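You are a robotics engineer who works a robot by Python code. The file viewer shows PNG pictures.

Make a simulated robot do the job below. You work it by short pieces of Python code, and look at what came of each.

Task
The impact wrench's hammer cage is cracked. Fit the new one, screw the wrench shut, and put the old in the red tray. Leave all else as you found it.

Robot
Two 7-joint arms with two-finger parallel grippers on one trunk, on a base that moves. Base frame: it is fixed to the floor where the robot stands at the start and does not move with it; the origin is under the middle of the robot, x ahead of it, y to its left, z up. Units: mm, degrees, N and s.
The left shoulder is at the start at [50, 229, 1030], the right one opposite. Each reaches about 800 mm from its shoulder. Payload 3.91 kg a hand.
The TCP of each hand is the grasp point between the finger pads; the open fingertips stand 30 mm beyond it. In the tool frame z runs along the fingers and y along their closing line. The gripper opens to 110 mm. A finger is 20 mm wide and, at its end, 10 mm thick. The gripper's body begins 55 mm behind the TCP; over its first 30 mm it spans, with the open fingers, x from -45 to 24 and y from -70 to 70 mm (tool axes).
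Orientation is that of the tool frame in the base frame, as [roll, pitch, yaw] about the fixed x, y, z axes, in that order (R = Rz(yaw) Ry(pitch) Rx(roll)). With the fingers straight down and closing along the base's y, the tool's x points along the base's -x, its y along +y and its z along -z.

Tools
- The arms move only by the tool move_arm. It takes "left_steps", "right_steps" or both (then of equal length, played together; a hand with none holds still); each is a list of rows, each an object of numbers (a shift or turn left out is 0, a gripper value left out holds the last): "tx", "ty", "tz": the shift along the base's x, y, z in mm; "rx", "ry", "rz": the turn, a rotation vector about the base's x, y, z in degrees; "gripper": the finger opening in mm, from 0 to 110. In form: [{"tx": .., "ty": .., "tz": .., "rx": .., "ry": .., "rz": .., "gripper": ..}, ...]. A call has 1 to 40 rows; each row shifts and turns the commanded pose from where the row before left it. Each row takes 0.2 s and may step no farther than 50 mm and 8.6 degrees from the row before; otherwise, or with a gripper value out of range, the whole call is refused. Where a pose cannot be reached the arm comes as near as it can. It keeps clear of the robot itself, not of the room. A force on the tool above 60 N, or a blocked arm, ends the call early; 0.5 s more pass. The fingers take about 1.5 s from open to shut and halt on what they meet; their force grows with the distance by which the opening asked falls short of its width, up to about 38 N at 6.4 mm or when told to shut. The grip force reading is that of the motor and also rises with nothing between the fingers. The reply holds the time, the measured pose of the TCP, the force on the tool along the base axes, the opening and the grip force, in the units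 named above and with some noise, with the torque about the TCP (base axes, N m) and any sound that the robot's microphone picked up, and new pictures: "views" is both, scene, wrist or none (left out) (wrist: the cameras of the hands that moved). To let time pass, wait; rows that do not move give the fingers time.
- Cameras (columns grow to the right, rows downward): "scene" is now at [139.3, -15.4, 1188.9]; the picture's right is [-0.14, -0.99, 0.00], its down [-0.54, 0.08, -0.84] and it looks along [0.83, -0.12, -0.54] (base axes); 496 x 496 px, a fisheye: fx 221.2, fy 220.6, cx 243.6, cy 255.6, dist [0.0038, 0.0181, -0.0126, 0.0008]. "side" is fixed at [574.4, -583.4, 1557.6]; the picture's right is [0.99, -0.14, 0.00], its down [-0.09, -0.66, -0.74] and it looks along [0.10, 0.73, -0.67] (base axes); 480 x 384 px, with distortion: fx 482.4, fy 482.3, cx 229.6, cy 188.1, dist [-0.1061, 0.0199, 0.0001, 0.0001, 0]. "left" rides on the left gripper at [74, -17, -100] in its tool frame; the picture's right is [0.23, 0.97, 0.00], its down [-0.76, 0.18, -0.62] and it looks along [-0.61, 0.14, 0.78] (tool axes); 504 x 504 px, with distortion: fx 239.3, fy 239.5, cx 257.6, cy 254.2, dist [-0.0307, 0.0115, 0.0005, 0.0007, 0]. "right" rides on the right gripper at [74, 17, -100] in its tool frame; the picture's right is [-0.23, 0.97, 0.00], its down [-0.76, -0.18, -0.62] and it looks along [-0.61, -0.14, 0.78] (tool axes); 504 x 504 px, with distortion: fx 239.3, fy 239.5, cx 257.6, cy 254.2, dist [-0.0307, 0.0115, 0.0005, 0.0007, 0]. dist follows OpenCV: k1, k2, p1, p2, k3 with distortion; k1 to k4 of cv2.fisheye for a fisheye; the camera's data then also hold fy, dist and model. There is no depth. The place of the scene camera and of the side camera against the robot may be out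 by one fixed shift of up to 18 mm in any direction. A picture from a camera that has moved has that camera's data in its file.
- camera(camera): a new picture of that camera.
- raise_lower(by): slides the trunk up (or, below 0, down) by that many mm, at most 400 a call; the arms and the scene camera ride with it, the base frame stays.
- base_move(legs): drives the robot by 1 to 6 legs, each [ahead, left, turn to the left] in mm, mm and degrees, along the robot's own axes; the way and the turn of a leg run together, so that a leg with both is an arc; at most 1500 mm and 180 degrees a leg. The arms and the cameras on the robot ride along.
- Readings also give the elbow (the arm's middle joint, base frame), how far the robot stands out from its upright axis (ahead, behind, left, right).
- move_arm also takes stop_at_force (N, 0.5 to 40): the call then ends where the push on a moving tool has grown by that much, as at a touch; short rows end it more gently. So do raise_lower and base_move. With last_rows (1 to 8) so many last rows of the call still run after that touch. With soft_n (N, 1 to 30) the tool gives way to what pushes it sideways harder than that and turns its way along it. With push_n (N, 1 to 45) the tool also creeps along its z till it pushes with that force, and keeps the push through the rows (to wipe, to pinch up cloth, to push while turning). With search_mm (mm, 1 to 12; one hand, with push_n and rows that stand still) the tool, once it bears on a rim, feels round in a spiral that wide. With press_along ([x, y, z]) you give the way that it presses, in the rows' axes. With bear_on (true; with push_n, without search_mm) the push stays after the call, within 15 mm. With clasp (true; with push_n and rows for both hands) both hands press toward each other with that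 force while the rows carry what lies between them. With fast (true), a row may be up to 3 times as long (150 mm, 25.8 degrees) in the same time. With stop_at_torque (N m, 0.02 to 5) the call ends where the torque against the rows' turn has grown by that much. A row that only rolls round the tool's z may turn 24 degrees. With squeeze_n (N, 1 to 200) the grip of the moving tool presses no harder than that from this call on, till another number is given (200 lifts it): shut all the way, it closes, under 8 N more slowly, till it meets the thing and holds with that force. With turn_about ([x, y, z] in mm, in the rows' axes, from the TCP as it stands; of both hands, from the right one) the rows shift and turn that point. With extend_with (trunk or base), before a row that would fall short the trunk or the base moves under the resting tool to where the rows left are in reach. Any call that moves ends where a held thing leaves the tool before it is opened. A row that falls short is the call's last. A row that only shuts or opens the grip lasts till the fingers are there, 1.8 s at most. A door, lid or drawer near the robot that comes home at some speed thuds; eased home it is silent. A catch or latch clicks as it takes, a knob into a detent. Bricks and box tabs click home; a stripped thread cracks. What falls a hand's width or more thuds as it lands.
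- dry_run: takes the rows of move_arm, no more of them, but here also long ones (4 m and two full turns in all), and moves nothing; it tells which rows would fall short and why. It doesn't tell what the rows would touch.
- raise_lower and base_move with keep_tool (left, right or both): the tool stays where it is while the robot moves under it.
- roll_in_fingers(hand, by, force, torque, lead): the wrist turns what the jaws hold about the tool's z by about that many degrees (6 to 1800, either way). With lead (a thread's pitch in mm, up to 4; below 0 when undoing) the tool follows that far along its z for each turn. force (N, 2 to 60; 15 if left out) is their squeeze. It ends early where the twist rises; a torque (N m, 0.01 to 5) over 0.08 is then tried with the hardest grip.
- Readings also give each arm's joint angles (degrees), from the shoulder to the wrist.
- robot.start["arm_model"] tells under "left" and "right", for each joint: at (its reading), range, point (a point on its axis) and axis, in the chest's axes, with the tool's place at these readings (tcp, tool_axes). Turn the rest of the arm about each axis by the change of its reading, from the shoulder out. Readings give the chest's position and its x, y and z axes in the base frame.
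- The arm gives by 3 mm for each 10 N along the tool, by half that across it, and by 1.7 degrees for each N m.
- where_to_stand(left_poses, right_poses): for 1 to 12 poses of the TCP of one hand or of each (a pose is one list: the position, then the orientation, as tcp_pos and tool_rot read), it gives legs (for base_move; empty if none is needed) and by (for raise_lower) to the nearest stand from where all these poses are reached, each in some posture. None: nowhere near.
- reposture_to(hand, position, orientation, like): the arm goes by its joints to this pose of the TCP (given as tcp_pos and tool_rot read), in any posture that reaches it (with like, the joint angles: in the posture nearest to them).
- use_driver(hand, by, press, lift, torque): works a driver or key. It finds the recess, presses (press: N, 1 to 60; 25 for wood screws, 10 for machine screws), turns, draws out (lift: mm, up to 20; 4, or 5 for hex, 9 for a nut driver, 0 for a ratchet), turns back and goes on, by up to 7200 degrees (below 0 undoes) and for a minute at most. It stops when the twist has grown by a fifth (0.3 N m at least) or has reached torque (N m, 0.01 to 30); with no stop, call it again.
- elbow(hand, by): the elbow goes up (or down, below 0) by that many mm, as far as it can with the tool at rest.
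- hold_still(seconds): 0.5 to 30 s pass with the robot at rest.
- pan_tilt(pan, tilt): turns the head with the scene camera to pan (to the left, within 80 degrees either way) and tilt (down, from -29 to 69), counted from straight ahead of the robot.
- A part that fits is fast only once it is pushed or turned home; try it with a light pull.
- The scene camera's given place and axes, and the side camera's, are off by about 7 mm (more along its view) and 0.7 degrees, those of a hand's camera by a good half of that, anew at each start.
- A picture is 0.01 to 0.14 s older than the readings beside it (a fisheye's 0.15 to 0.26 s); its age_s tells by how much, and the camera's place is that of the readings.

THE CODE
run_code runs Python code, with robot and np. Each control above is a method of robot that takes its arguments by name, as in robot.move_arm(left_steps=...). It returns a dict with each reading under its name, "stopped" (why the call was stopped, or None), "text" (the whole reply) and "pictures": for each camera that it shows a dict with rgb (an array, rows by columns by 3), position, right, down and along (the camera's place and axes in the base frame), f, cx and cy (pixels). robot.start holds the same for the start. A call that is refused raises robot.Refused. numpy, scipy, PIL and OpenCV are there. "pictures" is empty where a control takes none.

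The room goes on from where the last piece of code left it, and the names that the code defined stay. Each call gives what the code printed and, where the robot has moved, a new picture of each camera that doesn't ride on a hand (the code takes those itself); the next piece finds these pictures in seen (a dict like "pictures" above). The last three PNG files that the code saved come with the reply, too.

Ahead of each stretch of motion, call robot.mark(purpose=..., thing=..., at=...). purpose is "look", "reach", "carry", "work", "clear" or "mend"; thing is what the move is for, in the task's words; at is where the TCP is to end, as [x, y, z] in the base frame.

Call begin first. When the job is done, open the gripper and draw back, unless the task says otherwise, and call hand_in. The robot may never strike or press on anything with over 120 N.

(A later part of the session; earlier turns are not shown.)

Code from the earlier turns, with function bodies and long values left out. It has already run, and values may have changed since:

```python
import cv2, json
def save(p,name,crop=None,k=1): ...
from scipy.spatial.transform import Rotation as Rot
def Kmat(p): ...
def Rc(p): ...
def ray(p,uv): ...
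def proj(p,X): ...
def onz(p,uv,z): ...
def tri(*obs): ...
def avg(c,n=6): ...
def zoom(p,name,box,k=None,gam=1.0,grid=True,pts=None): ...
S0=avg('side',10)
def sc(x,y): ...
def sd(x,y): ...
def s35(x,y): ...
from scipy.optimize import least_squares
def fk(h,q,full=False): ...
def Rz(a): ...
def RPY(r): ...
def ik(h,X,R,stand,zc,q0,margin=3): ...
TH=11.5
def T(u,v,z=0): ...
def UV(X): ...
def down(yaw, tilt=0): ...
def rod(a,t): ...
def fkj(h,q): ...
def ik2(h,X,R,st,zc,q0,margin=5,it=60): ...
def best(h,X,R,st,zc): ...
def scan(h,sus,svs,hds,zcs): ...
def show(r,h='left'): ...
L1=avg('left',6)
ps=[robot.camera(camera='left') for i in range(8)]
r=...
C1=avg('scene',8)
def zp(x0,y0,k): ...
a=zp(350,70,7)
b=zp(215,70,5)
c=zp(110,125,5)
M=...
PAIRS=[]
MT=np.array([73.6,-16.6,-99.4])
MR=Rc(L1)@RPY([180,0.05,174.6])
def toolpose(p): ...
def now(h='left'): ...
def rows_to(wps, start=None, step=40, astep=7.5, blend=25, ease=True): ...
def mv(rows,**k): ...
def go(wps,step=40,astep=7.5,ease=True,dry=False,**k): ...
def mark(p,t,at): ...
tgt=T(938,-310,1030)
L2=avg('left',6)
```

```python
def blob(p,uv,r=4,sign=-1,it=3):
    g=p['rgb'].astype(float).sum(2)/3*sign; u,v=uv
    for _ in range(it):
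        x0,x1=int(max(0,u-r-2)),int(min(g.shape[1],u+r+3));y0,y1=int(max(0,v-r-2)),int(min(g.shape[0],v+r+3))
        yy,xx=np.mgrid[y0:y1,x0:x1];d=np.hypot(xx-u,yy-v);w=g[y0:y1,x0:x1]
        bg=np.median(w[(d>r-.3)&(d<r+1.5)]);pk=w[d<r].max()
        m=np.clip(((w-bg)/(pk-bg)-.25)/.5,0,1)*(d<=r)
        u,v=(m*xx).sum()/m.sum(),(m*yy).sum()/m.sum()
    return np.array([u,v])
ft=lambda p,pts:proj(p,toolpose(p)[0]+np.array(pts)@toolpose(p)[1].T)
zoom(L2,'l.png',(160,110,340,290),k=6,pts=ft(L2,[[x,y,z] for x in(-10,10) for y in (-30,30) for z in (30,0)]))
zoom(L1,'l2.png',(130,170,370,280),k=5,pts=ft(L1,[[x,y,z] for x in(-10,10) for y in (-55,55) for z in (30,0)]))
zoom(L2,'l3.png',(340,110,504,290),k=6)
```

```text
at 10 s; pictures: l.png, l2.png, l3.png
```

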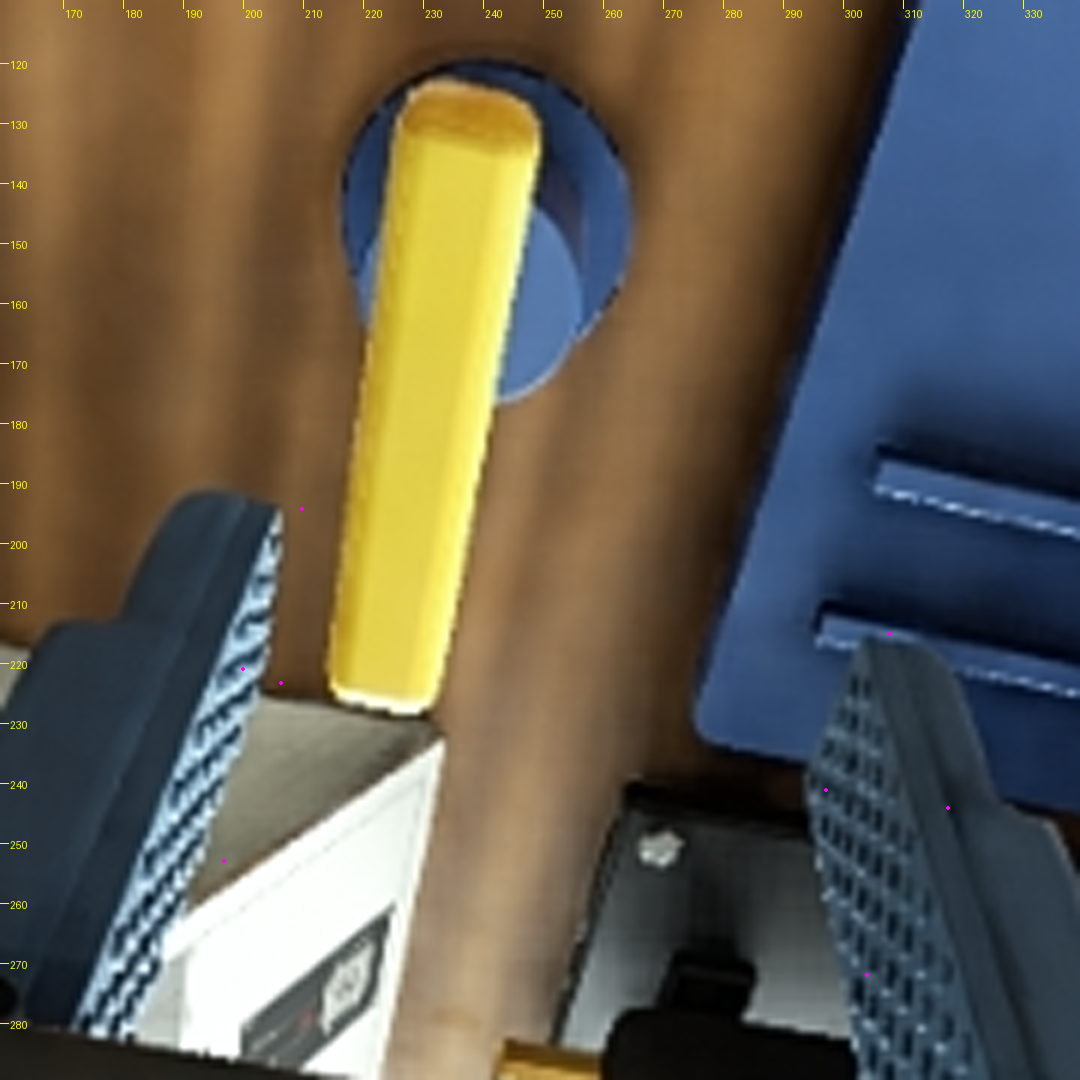

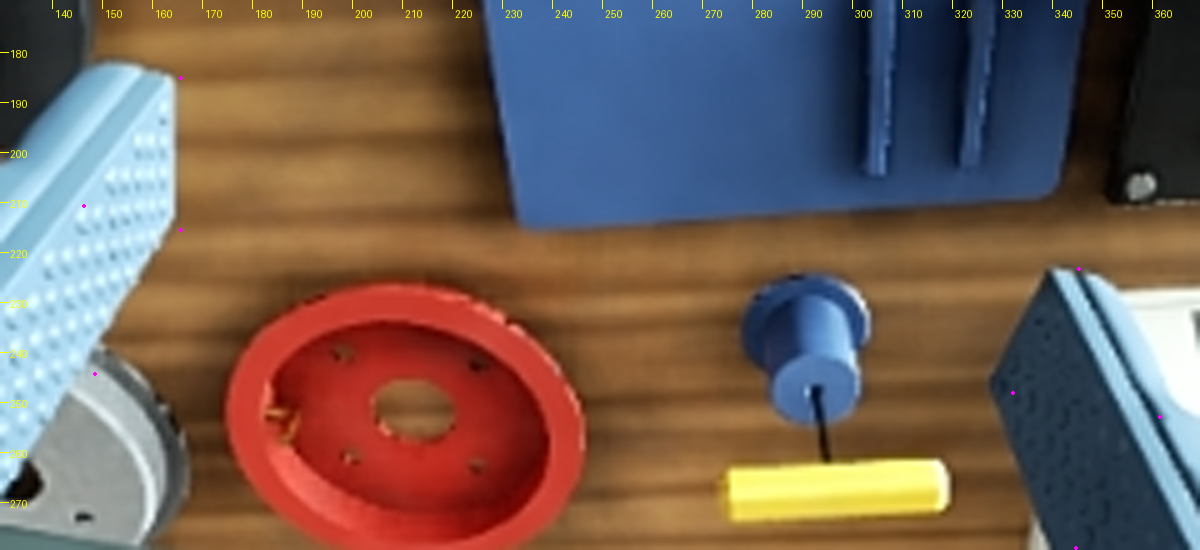

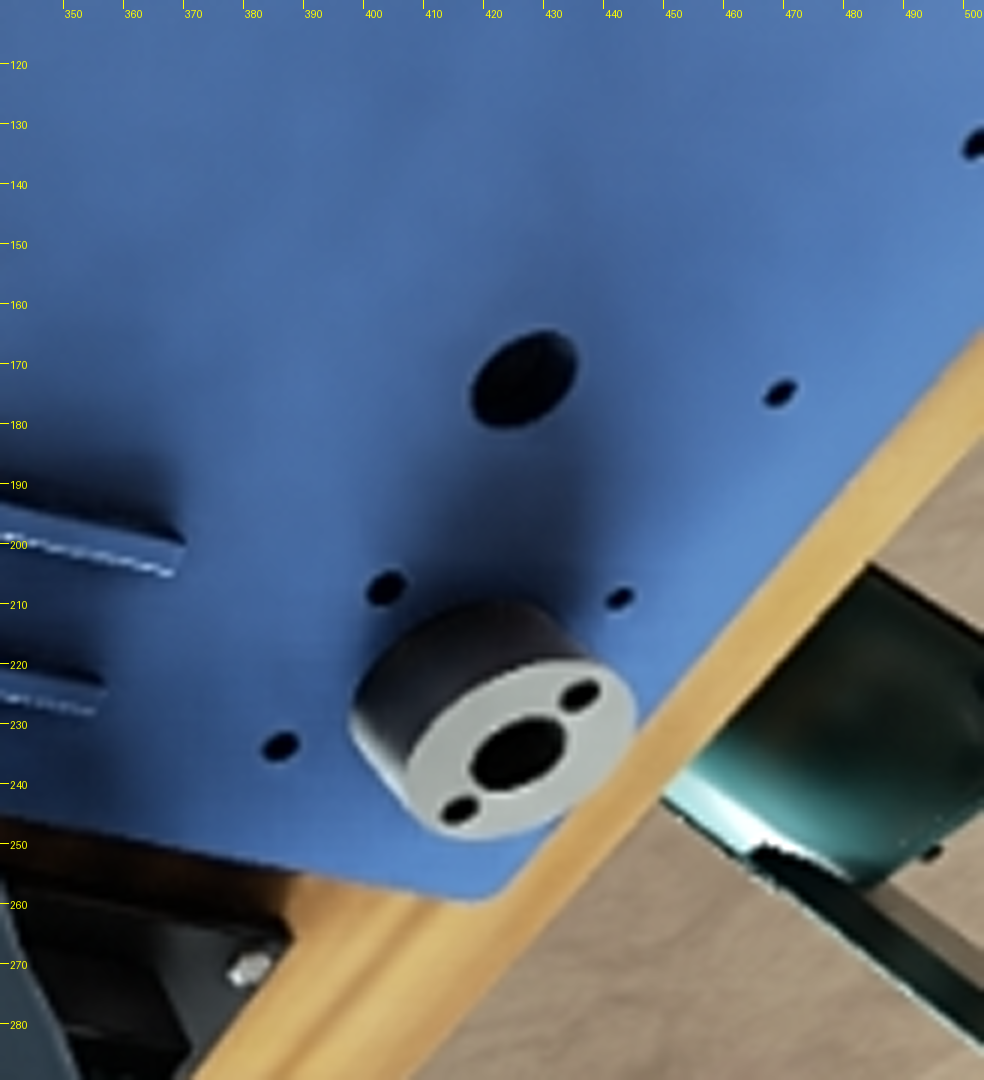

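```python
OBS=[]  # (picture, kind, landmark, uv, sigma)
def add(p,kind,name,uv,s=.3,r=None,sign=-1):
    if r: uv=blob(p,uv,r,sign)
    OBS.append((p,kind,name,np.array(uv,float),s))
a=zp(350,70,7);b=zp(215,70,5);c=zp(110,125,5);e=zp(340,110,6)
for n,uv,r in [('h4',b(124,123),3.5),('h3',b(280,107),3.5),('h2',b(438,95),3.5),('big',b(316,293),8),('p2',b(461,282),4.3),('p1',b(594,271),4.3),('nc',b(548,178),8),('ncR',b(493,172),3.6),('ncL',b(601,187),3.6)]: add(L1,'L',n,uv,r=r)
add(L1,'L','h1',b(598,80),.5);add(L1,'L','bNR',a(210,198),.7);add(L1,'L','bFL',a(461,936),.7);add(L1,'L','bFR',a(57,961),.7);add(L1,'L','bNL',a(748,156),.7)
for n,uv,r in [('h3',e(780,393),4),('h2',e(620,598),3.6),('big',e(524,379),12),('p2',e(386,588),5),('p1',e(280,747),4.6)]: add(L2,'L',n,uv,r=r)
for n,uv in [('nc',e(518,753)),('ncR',e(580,695)),('ncL',e(459,810))]: add(L2,'L',n,uv,.4)
add(L2,'L','bNR',e(250,968),.7);add(L2,'L','bFR',zp(160,110,6)(661,849),.7)
for n,uv,r in [('h1',s35(412,999),2.6),('h2',s35(451,1081),2.8),('h3',s35(492,1169),2.8),('h4',s35(538,1264),2.8),('p2',s35(544,1031),3.5),('big',s35(587,1115),7.5)]: add(S0,'S',n,uv,r=r)
for n,uv in [('nc',sd(419,922)),('ncL',sd(404,864)),('ncR',sd(435,982)),('bNL',sd(117,397)),('bNR',sd(267,705)),('bFR',sd(905,520))]: add(S0,'S',n,uv,.5)
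for n,uv,r in [('h2',c(712,902),2.6),('h3',c(819,913),2.6),('h4',c(927,923),2.6),('big',c(804,813),5.5)]: add(C1,'C',n,uv,r=r)
for n,uv in [('nc',c(651,824)),('ncL',c(614,815)),('ncR',c(689,833)),('bNL',c(236,802)),('bNR',c(455,836)),('bFR',c(536,557))]: add(C1,'C',n,uv,.6)
for k in ['anviltop','sNR','sNL','sFR','shaftbase']:
    for p,uv in M[k]: add(p,'L' if p is L1 else 'C' if p is C1 else 'S',k,uv,1.0)
FO=[(55,1,-1,(164.3,185.3)),(55,-1,-1,(164.3,213)),(55,1,1,(339.6,223.2)),(55,-1,1,(327.3,245.5)),(30,1,-1,(206,194.5)),(30,1,1,(302.7,216.5)),(30,-1,1,(293.5,238.5))]
CAL={'L':np.zeros(6),'S':np.zeros(6),'C':np.zeros(6)};LM={}
def fix(p,kind='L',c=None):
    c=CAL[kind] if c is None else c
    R=Rc(p);R2=cv2.Rodrigues(np.radians(c[3:]))[0]@R
    q=dict(p);q['position']=p['position']+c[:3]@R;q['right'],q['down'],q['along']=R2;return q
MATN=['h1','h2','h3','h4','p1','p2','big']
def bundle(verbose=True):
    names=sorted({o[2] for o in OBS});names=[n for n in names if sum(o[2]==n for o in OBS)>1]
    X0=[LM[n] if n in LM else tri(*[(fix(o[0],o[1]),o[3]) for o in OBS if o[2]==n])[0] for n in names]
    pics={}
    for o in OBS:
        if o[2] in names: pics.setdefault(id(o[0]),[o[0],o[1],[],[],[]]);g=pics[id(o[0])];g[2].append(names.index(o[2]));g[3].append(o[3]);g[4].append(o[4])
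    pics=list(pics.values())
    def f(x,det=False):
        c={'L':x[:6],'S':x[6:12],'C':x[12:18]};X=x[21:].reshape(-1,3);res=[];dd=[]
        for p,k,ii,uv,s in pics:
            d=proj(fix(p,k,c[k]),X[ii])-np.array(uv);res.append((d/np.array(s)[:,None]).ravel());dd.append((k,{names[i]:v.round(1).tolist() for i,v in zip(ii,d)}))
        tp,R=toolpose(L1);pts=np.array([[sx*x[18],sy*(w+x[20]),x[19]] for w,sx,sy,uv in FO])
        d=proj(fix(L1,'L',c['L']),tp+pts@R.T)-np.array([o[3] for o in FO]);res.append(d.ravel()/.6);dd.append(('F',d.round(1).tolist()))
        res+=[c['L']/[3,3,3,.4,.4,.4],c['S']/[10,10,14,.7,.7,.7],c['C']/[10,10,14,.7,.7,.7],[(x[18]-10)/1,(x[19]-30)/1,x[20]/.4]]
        z=X[[names.index(n) for n in MATN],2];res.append((z-z.mean())/.05)
        return dd if det else np.concatenate(res)
    s=least_squares(f,np.r_[CAL['L'],CAL['S'],CAL['C'],10,30,0,np.ravel(X0)],loss='soft_l1',f_scale=2)
    x=s.x;CAL.update(L=x[:6],S=x[6:12],C=x[12:18]);LM.update(dict(zip(names,x[21:].reshape(-1,3))))
    sg=np.sqrt(np.diag(np.linalg.inv(s.jac.T@s.jac)))
    print('cost',round(s.cost,1),CAL,'finger',x[18:21],'sigL',sg[:6])
    for i,n in enumerate(names):print(' ',n,LM[n],UV(LM[n])[:2],sg[21+3*i:24+3*i])
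    if verbose:
        for d in f(x,True):print(d)
bundle()
```

```text
cost 15.9 {'L': array([ 2.35,  0.88, -3.52,  0.1 , -0.03,  0.22]), 'S': array([ 5.2 ,  0.61,  5.65,  0.11, -0.08,  0.7 ]), 'C': array([-6.34, -1.56,  0.93,  0.34,  0.15,  0.02])} finger [ 9.22 30.31  0.2 ] sigL [0.42 0.9  1.29 0.25 0.12 0.16]
  anviltop [736.54  40.95 989.56] [ 729.92 -106.71] [1.53 4.47 5.02]
  bFR [893.96  14.91 833.45] [ 878.98 -163.62] [0.85 1.4  3.4 ]
  bNL [677.43  89.77 834.03] [681.73 -47.09] [1.48 3.57 4.97]
  bNR [702.69 -27.2  833.24] [ 683.16 -166.75] [1.27 1.14 3.09]
  big [ 770.13 -181.72  835.06] [ 718.44 -331.61] [1.05 0.61 2.5 ]
  h1 [ 697.91 -106.02  835.06] [ 662.76 -243.03] [1.3  0.75 2.5 ]
  h2 [ 708.99 -154.79  835.07] [ 663.89 -293.03] [1.23 0.59 2.5 ]
  h3 [ 719.12 -203.5   835.06] [ 664.12 -342.78] [1.27 0.73 2.49]
  h4 [ 730.03 -252.26  835.06] [ 665.08 -392.74] [1.27 0.95 2.5 ]
  nc [ 723.84 -120.34  862.57] [ 685.32 -262.24] [1.08 0.56 2.45]
  ncL [ 723.53 -103.02  862.54] [ 688.47 -245.2 ] [1.06 0.58 2.5 ]
  ncR [ 724.4  -137.63  862.94] [ 682.42 -279.29] [1.09 0.56 2.41]
  p1 [750.48 -89.24 835.06] [ 717.62 -237.07] [0.97 0.49 2.5 ]
  p2 [ 758.21 -133.24  835.06] [ 716.42 -281.72] [1.  0.5 2.5]
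  sFR [769.36  16.58 918.7 ] [ 757.22 -137.14] [ 3.02  8.37 11.29]
  sNL [703.48  61.34 915.28] [701.59 -80.14] [1.45 4.48 5.66]
  sNR [715.9    5.97 917.51] [ 702.72 -136.88] [1.47 3.47 5.18]
  shaftbase [ 993.5  -107.89  869.46] [ 952.04 -303.8 ] [3.87 2.74 5.87]
('L', {'h4': [-0.1, -0.1], 'h3': [-0.2, -0.0], 'h2': [-0.0, 0.1], 'big': [-0.1, 0.1], 'p2': [0.2, -0.1], 'p1': [0.0, 0.1], 'nc': [0.0, -0.0], 'ncR': [0.0, -0.0], 'ncL': [0.2, -0.0], 'h1': [0.0, 0.1], 'bNR': [0.3, -0.1], 'bFR': [0.5, -0.1], 'bNL': [-0.1, 0.0], 'anviltop': [-0.7, -0.3], 'sNR': [0.1, 0.1], 'sNL': [-0.1, -0.0], 'sFR': [0.0, -0.0], 'shaftbase': [-0.1, 0.6]})
('L', {'h3': [-0.1, 0.0], 'h2': [-0.2, 0.0], 'big': [0.1, 0.1], 'p2': [-0.0, -0.3], 'p1': [0.1, 0.1], 'nc': [-0.0, 0.1], 'ncR': [0.0, -0.0], 'ncL': [0.0, -0.1], 'bNR': [-0.1, 0.1], 'bFR': [0.0, 0.1]})
('S', {'h1': [-0.1, 0.0], 'h2': [0.1, -0.0], 'h3': [-0.1, -0.1], 'h4': [0.0, 0.1], 'p2': [-0.0, -0.2], 'big': [-0.0, -0.1], 'nc': [0.1, 0.2], 'ncL': [0.1, 0.2], 'ncR': [0.2, 0.1], 'bNL': [-0.1, -0.1], 'bNR': [-0.0, 0.1], 'bFR': [0.2, 0.1], 'anviltop': [-0.2, -0.4], 'sNR': [-0.1, -0.2], 'sNL': [-0.3, 0.4], 'sFR': [0.0, 0.0], 'shaftbase': [-0.3, -0.0]})
('C', {'h2': [0.1, 1.0], 'h3': [0.0, -0.0], 'h4': [-0.2, -0.3], 'big': [0.0, -0.1], 'nc': [-0.0, -0.1], 'ncL': [0.2, -0.3], 'ncR': [-0.3, 0.0], 'bNL': [-0.0, -0.0], 'bNR': [0.3, -0.2], 'bFR': [0.3, 0.2], 'anviltop': [-0.9, -0.6], 'sNR': [0.3, 0.3], 'sNL': [-0.5, -0.6], 'shaftbase': [0.0, 0.5]})
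('F', [[-0.4, 0.3], [-0.3, -0.1], [-0.4, 0.2], [0.3, 0.2], [0.8, 0.2], [0.1, -1.1], [-0.1, 0.2]])
at 10 s; pictures: none, as the robot has not moved
```

```python
l1,l2,s0,c1=fix(L1),fix(L2),fix(S0,'S'),fix(C1,'C')
def ymask(p,box):
    x0,y0,x1,y1=box;a=p['rgb'][y0:y1,x0:x1].astype(float);return a
zoom(L1,'l.png',(265,215,330,285),k=14)
zoom(S0,'sd.png',(390,222,460,312),k=11)
zoom(C1,'sc.png',(243,185,293,240),k=18)
```

```text
at 10 s; pictures: l.png, sd.png, sc.png
```

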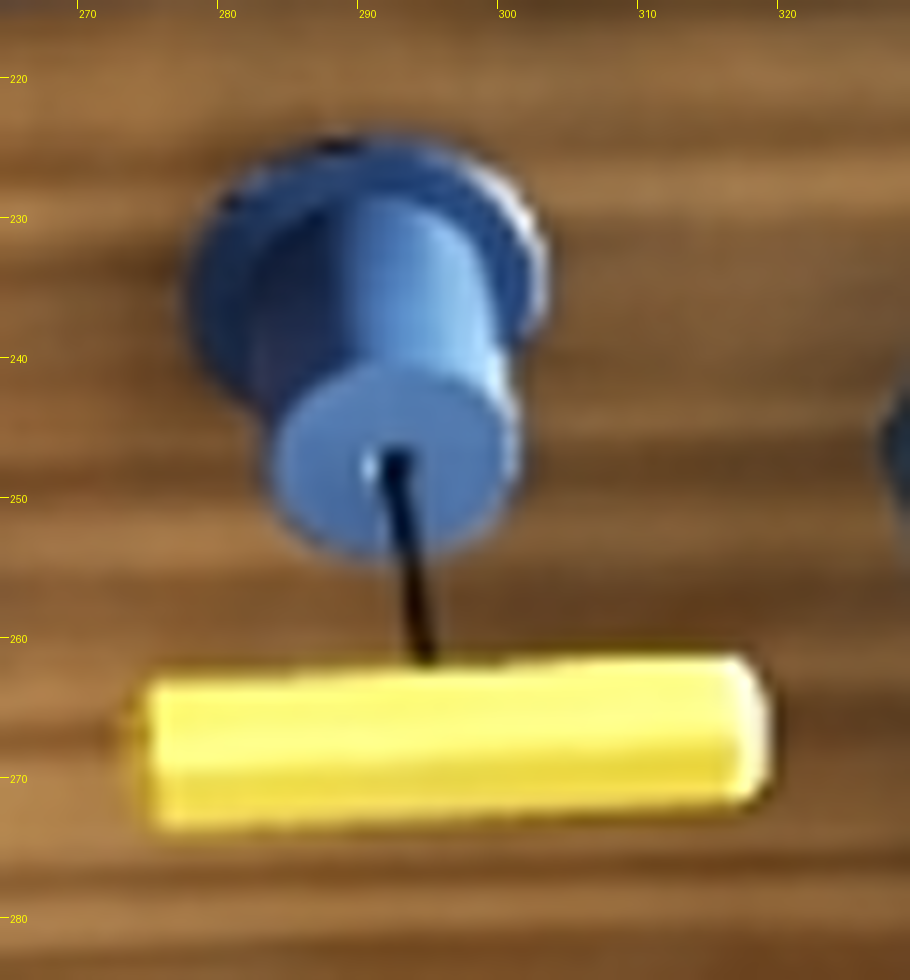

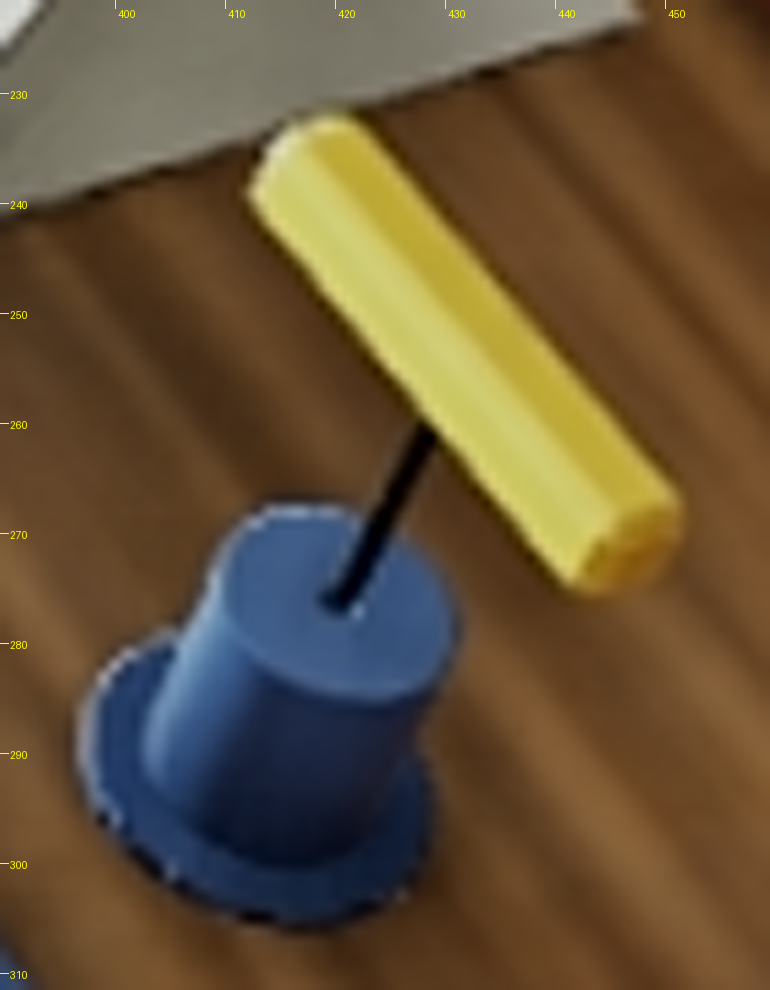

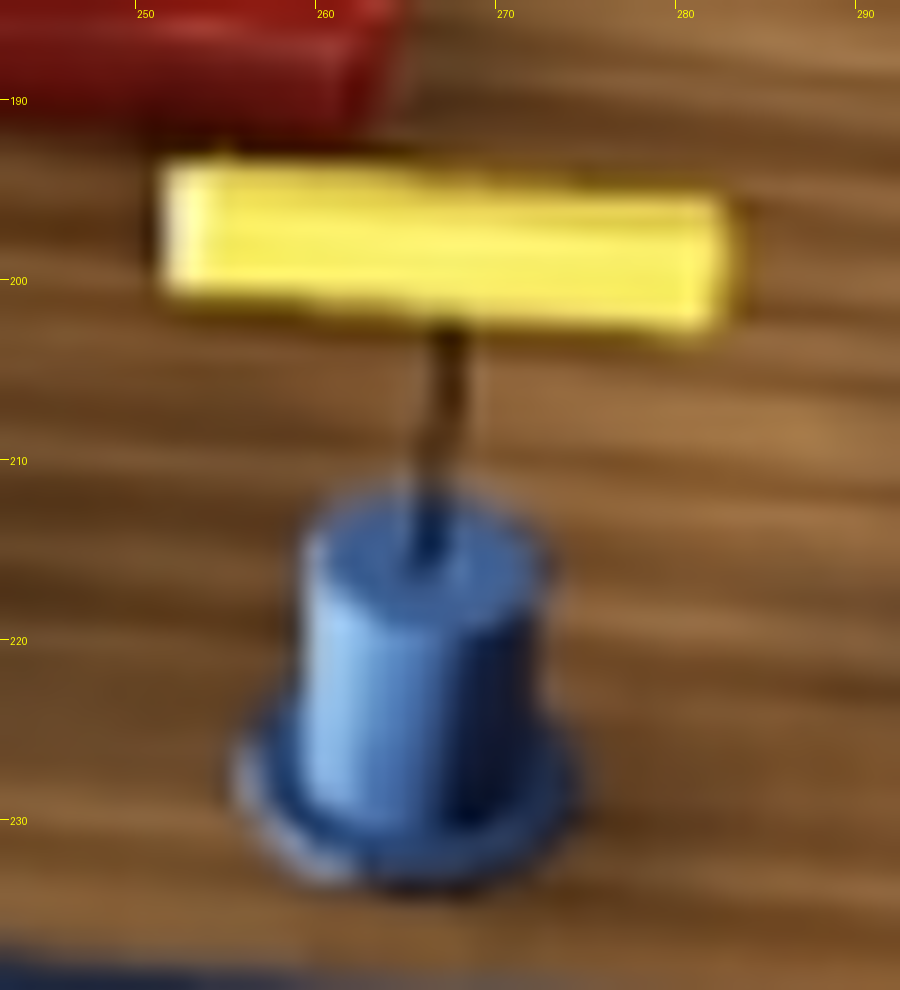

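```python
from scipy.spatial import ConvexHull
def hull_dist(uv,pts):
    eq=ConvexHull(uv).equations;return (pts@eq[:,:2].T+eq[:,2]).max(1)
def contour(p,box,fn,k=6,seed=None):
    x0,y0,x1,y1=box;a=cv2.resize(p['rgb'][y0:y1,x0:x1],None,fx=k,fy=k,interpolation=cv2.INTER_CUBIC).astype(float)
    m=fn(a).astype(np.uint8);cs,_=cv2.findContours(m,cv2.RETR_EXTERNAL,cv2.CHAIN_APPROX_NONE)
    c=max(cs,key=cv2.contourArea).reshape(-1,2)[::k]
    return (c+.5)/k-.5+[x0,y0]
yel=lambda t:(lambda a:(a[...,1]>t)&(a[...,0]>a[...,2]-10))
cs=[(l1,contour(L1,(268,255,325,280),yel(165))),(s0,contour(S0,(408,231,456,280),yel(105))),(c1,contour(C1,(248,190,288,206),yel(160))),(l2,contour(L2,(210,118,255,226),lambda a:(a[...,0]>150)&(a[...,0]>a[...,2]+5)&(a[...,1]>110)))]
cs[3]=(l2,np.r_[cs[3][1][cs[3][1][:,1]<223],[zp(160,110,6)(x,y) for x,y in[(350,706),(380,711),(410,714)]]])
def barpts(x):
    L,W,Hh,r=x[6:10];d=Rot.from_euler('xyz',x[3:6],degrees=True).as_matrix();pts=[]
    for sx in(-1,1):
        for sy in(-1,1):
            for sz in(-1,1):
                for t in np.linspace(0,np.pi/2,4):
                    pts.append([sx*(W/2-r+r*np.cos(t)),sy*(L/2-1.5),sz*(Hh/2-r+r*np.sin(t))])
                    pts.append([sx*(W/2-r+(r-1.5)*np.cos(t)),sy*(L/2),sz*(Hh/2-r+(r-1.5)*np.sin(t))])
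    return (np.array(pts)@d.T+x[:3])@Rz(TH).T
def f(x): return np.concatenate([hull_dist(proj(p,barpts(x)),c)*(1 if p in(l1,l2) else .5) if False else hull_dist(proj(p,barpts(x)),c)*w for (p,c),w in zip(cs,(1,.5,.5,1))]+[[x[4]/.5,(x[9]-4)/.5]])
s=least_squares(f,[952,-304,928,0,0,0,85,17,17,4],loss='soft_l1',f_scale=.5);print(s.x,np.abs(s.fun).mean())
KB=s.x
for p,c in cs:print(np.abs(hull_dist(proj(p,barpts(KB)),c)).mean())
h=zp(265,215,14);g=zp(390,222,11);k_=zp(243,185,18)
X,e=tri((l1,h(396,461)),(s0,g(337,602)),(c1,k_(428,560)));print(UV(X),e)
zoom(L2,'l.png',(190,110,290,240),k=7,pts=np.r_[proj(l2,barpts(KB)),[proj(l2,X+18*np.array([np.cos(t),np.sin(t),0])) for t in np.linspace(0,6.28,30)]])
```

```text
[ 955.37 -301.99  930.66    1.6     0.03    1.61   88.73   19.04   15.46
    4.12] 0.988388925800083
0.20672840596588393
1.0105233236169329
0.22765446988026541
1.6467130749238579
[ 952.36 -302.86  868.59] [array([0.2, 0.2]), array([-0.1, -0. ]), array([0.1, 0.1])]
at 10 s; pictures: l.png
```

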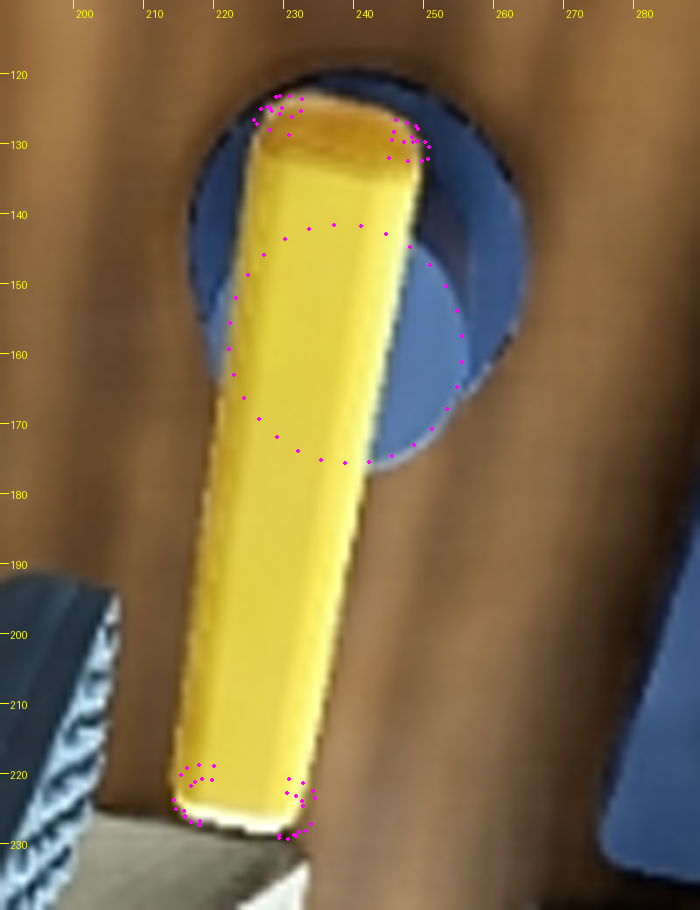

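```python
from scipy.ndimage import map_coordinates
def edges(p,uv,chan,n=80,R=2.5,minc=15):
    hv=uv[ConvexHull(uv).vertices];hv=np.r_[hv,hv[:1]];sl=np.r_[0,np.cumsum(np.linalg.norm(np.diff(hv,axis=0),axis=1))]
    g=chan(p['rgb'].astype(float));out=[];ts=np.arange(-R,R+.01,.1)
    for t in np.linspace(0,sl[-1],n,endpoint=False):
        i=np.searchsorted(sl,t,'right')-1;d=(hv[i+1]-hv[i])/(sl[i+1]-sl[i]);q=hv[i]+d*(t-sl[i]);nn=np.array([d[1],-d[0]])
        P_=q+ts[:,None]*nn;pr=map_coordinates(g,[P_[:,1],P_[:,0]],order=3,mode='nearest');gr=-np.gradient(pr,.1);j=gr.argmax()
        if gr[j]>minc and 0<j<len(ts)-1: out.append(P_[j])
    return np.array(out)
x=KB.copy()
for it in range(3):
    cs=[(p,edges(p,proj(p,barpts(x)),lambda a:a[...,1]+a[...,0]*.5)) for p in(l1,s0,c1,l2)]
    s=least_squares(f,x,loss='soft_l1',f_scale=.3);x=s.x
    print(x,[np.abs(hull_dist(proj(p,barpts(x)),c)).mean().round(2) for p,c in cs])
KB=x
```

```text
[ 956.1  -302.16  930.04    0.37    0.01    0.87   87.86   18.42   16.97
    4.36] [np.float64(0.2), np.float64(0.19), np.float64(0.32), np.float64(0.29)]
[ 956.09 -302.22  930.03    0.37    0.      0.91   88.02   18.4    16.86
    4.28] [np.float64(0.2), np.float64(0.19), np.float64(0.33), np.float64(0.28)]
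[ 956.09 -302.17  930.06    0.42    0.01    0.92   87.84   18.4    16.88
    4.31] [np.float64(0.19), np.float64(0.19), np.float64(0.32), np.float64(0.29)]
at 10 s; pictures: none, as the robot has not moved
```

```python
tgt=T(954,-302.3,972)
mark('reach','hex key',T(954,-302.3,918))
go([(tgt,down(TH+91),44)],step=30)
L3=avg('left',6);l3=fix(L3)
zoom(L3,'l.png',(150,60,350,290),k=5,pts=proj(l3,barpts(KB)))
```

```text
stop: None | t 10.9 | pos [997.4, -107.1, 971.0] uv [ 956.  -303.8  971. ] rot [179.8, 0.0, -77.7] F [-0.7, -0.2, -0.5] Tq [-0.03, 0.0, 0.03] w 44.1 gf 0.0 q [96.4, 19.8, -103.9, 45.1, -77.4, 86.0, -48.1]
  > left joints allow a turn about the tool's z of: [120.0, -220.0]
   cam-derived [ 997.55 -106.86  971.69] [ 956.22 -303.6   971.69] [179.99  -0.01 -77.67]
at 11 s; pictures: scene, side, l.png
```

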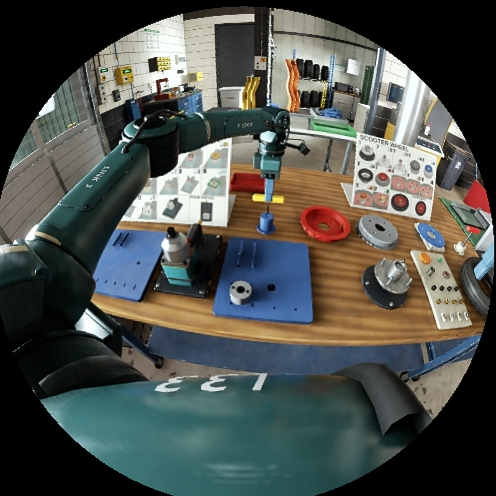

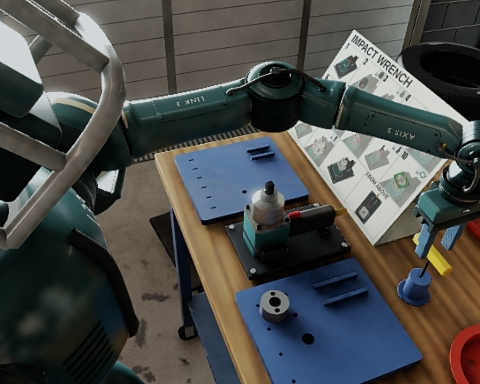

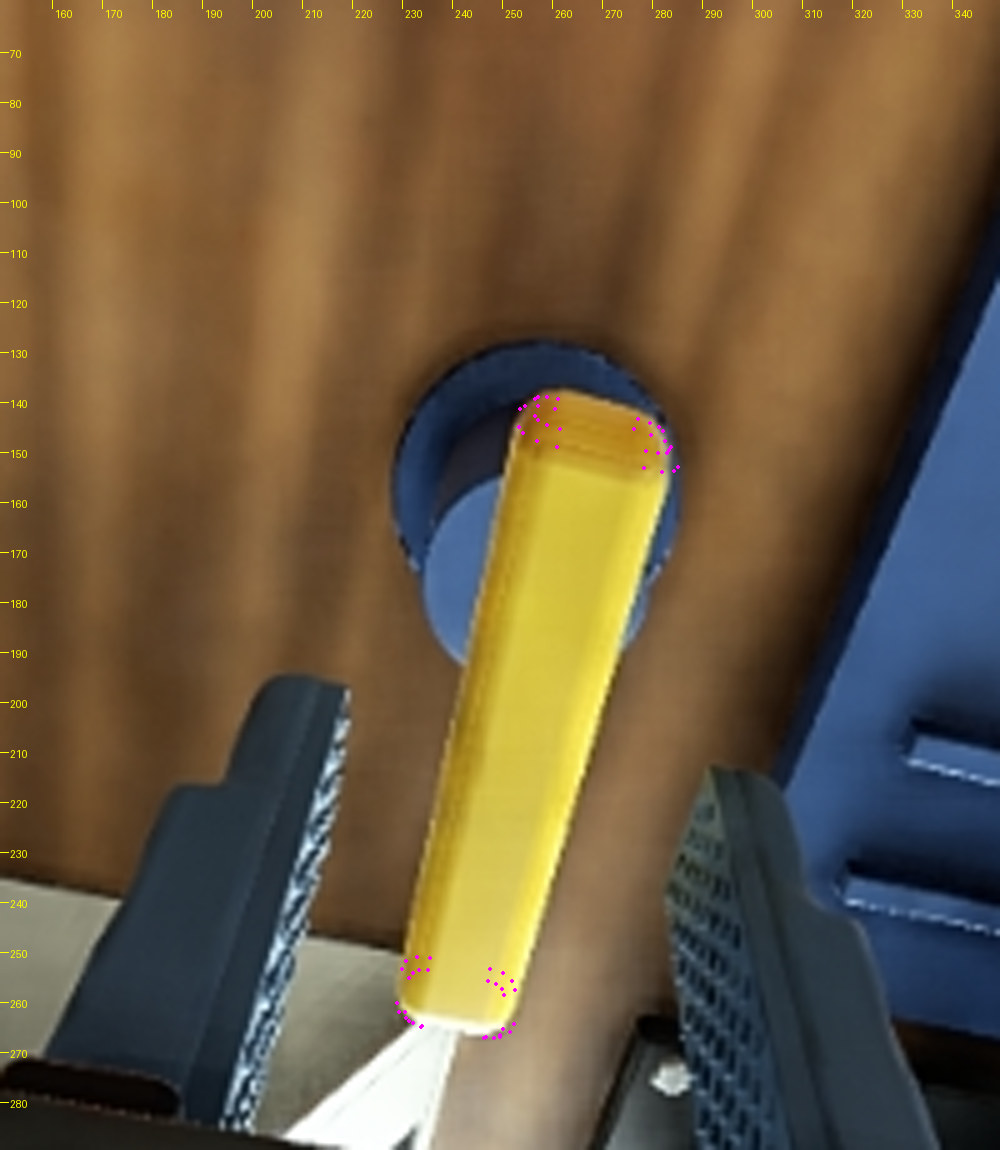

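```python
def f(x): return np.concatenate([hull_dist(proj(p,barpts(x)),c)*w for (p,c),w in zip(cs,(1,.5,.5,1,1))]+[[x[4]/2,(x[9]-4)/.5]])
x=KB.copy()
for it in range(3):
    cs=[(p,edges(p,proj(p,barpts(x)),lambda a:a[...,1]+a[...,0]*.5)) for p in(l1,s0,c1,l2,l3)]
    s=least_squares(f,x,loss='soft_l1',f_scale=.3);x=s.x
print(x,[np.abs(hull_dist(proj(p,barpts(x)),c)).mean().round(2) for p,c in cs]);KB=x
for X,R,p in PAIRS: print((p['position']-X)@R, Rot.from_matrix((Rc(p)@R).T@MR).as_rotvec(degrees=True))
tgt=T(954.5,KB[1],918)
r=go([(tgt,down(TH+90+KB[5]),None)],step=25)
L4=avg('left',4);l4=fix(L4)
zoom(L4,'l.png',(150,100,350,330),k=4,pts=proj(l4,barpts(KB)))
```

```text
[ 956.38 -302.49  929.55    0.15   -2.18    0.83   87.95   18.35   19.13
    6.26] [np.float64(0.21), np.float64(0.17), np.float64(0.38), np.float64(0.3), np.float64(0.26)]
[  73.46  -16.8  -100.34] [ 0.   -0.12 -0.01]
[  73.38  -16.51 -100.16] [ 0.19  0.01 -0.03]
stop: None | t 12.2 | pos [995.7, -106.5, 917.3] uv [ 954.5 -302.9  917.3] rot [179.9, 0.0, -77.7] F [0.5, 0.6, 0.2] Tq [-0.03, -0.02, -0.01] w 44.1 gf 0.1 q [91.2, 19.5, -104.6, 45.0, -79.0, 80.9, -47.9]
  > left joints allow a turn about the tool's z of: [120.0, -220.0]
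   cam-derived [ 996.28 -106.35  917.86] [ 955.08 -302.84  917.86] [-180.      0.05  -77.69]
at 12 s; pictures: scene, side, l.png
```

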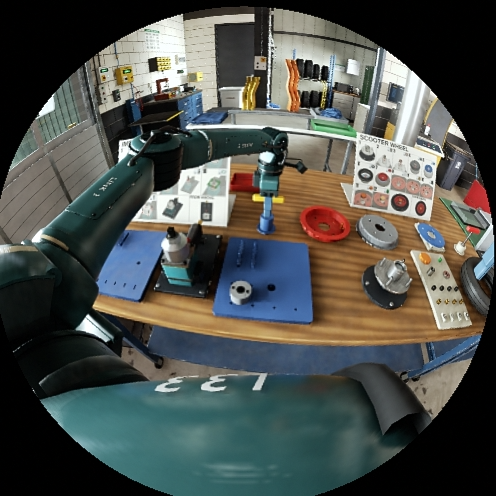

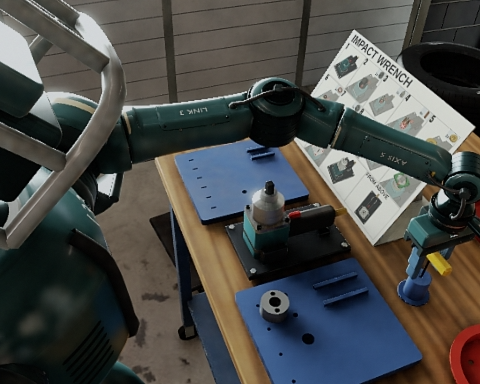

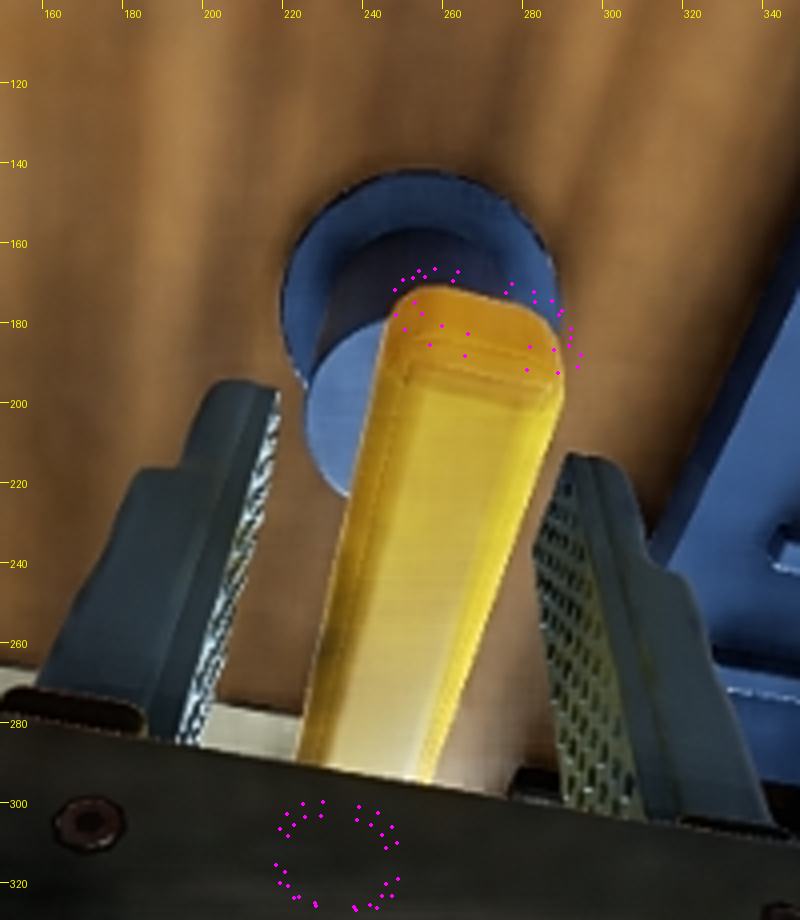

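```python
zoom(L3,'l.png',(0,0,504,330),k=2,pts=proj(l3,np.array(list(LM.values()))))
zoom(L4,'l2.png',(0,0,504,330),k=2,pts=proj(l4,np.array(list(LM.values()))))
x=KB.copy();x[1]+=1.5;x[0]+=1
c4=edges(l4,proj(l4,barpts(x)),lambda a:a[...,1]+a[...,0]*.5,n=120,R=4);c4=c4[c4[:,1]<286]
zoom(L4,'l3.png',(200,130,320,300),k=6,pts=c4)
```

```text
at 12 s; pictures: l.png, l2.png, l3.png
```

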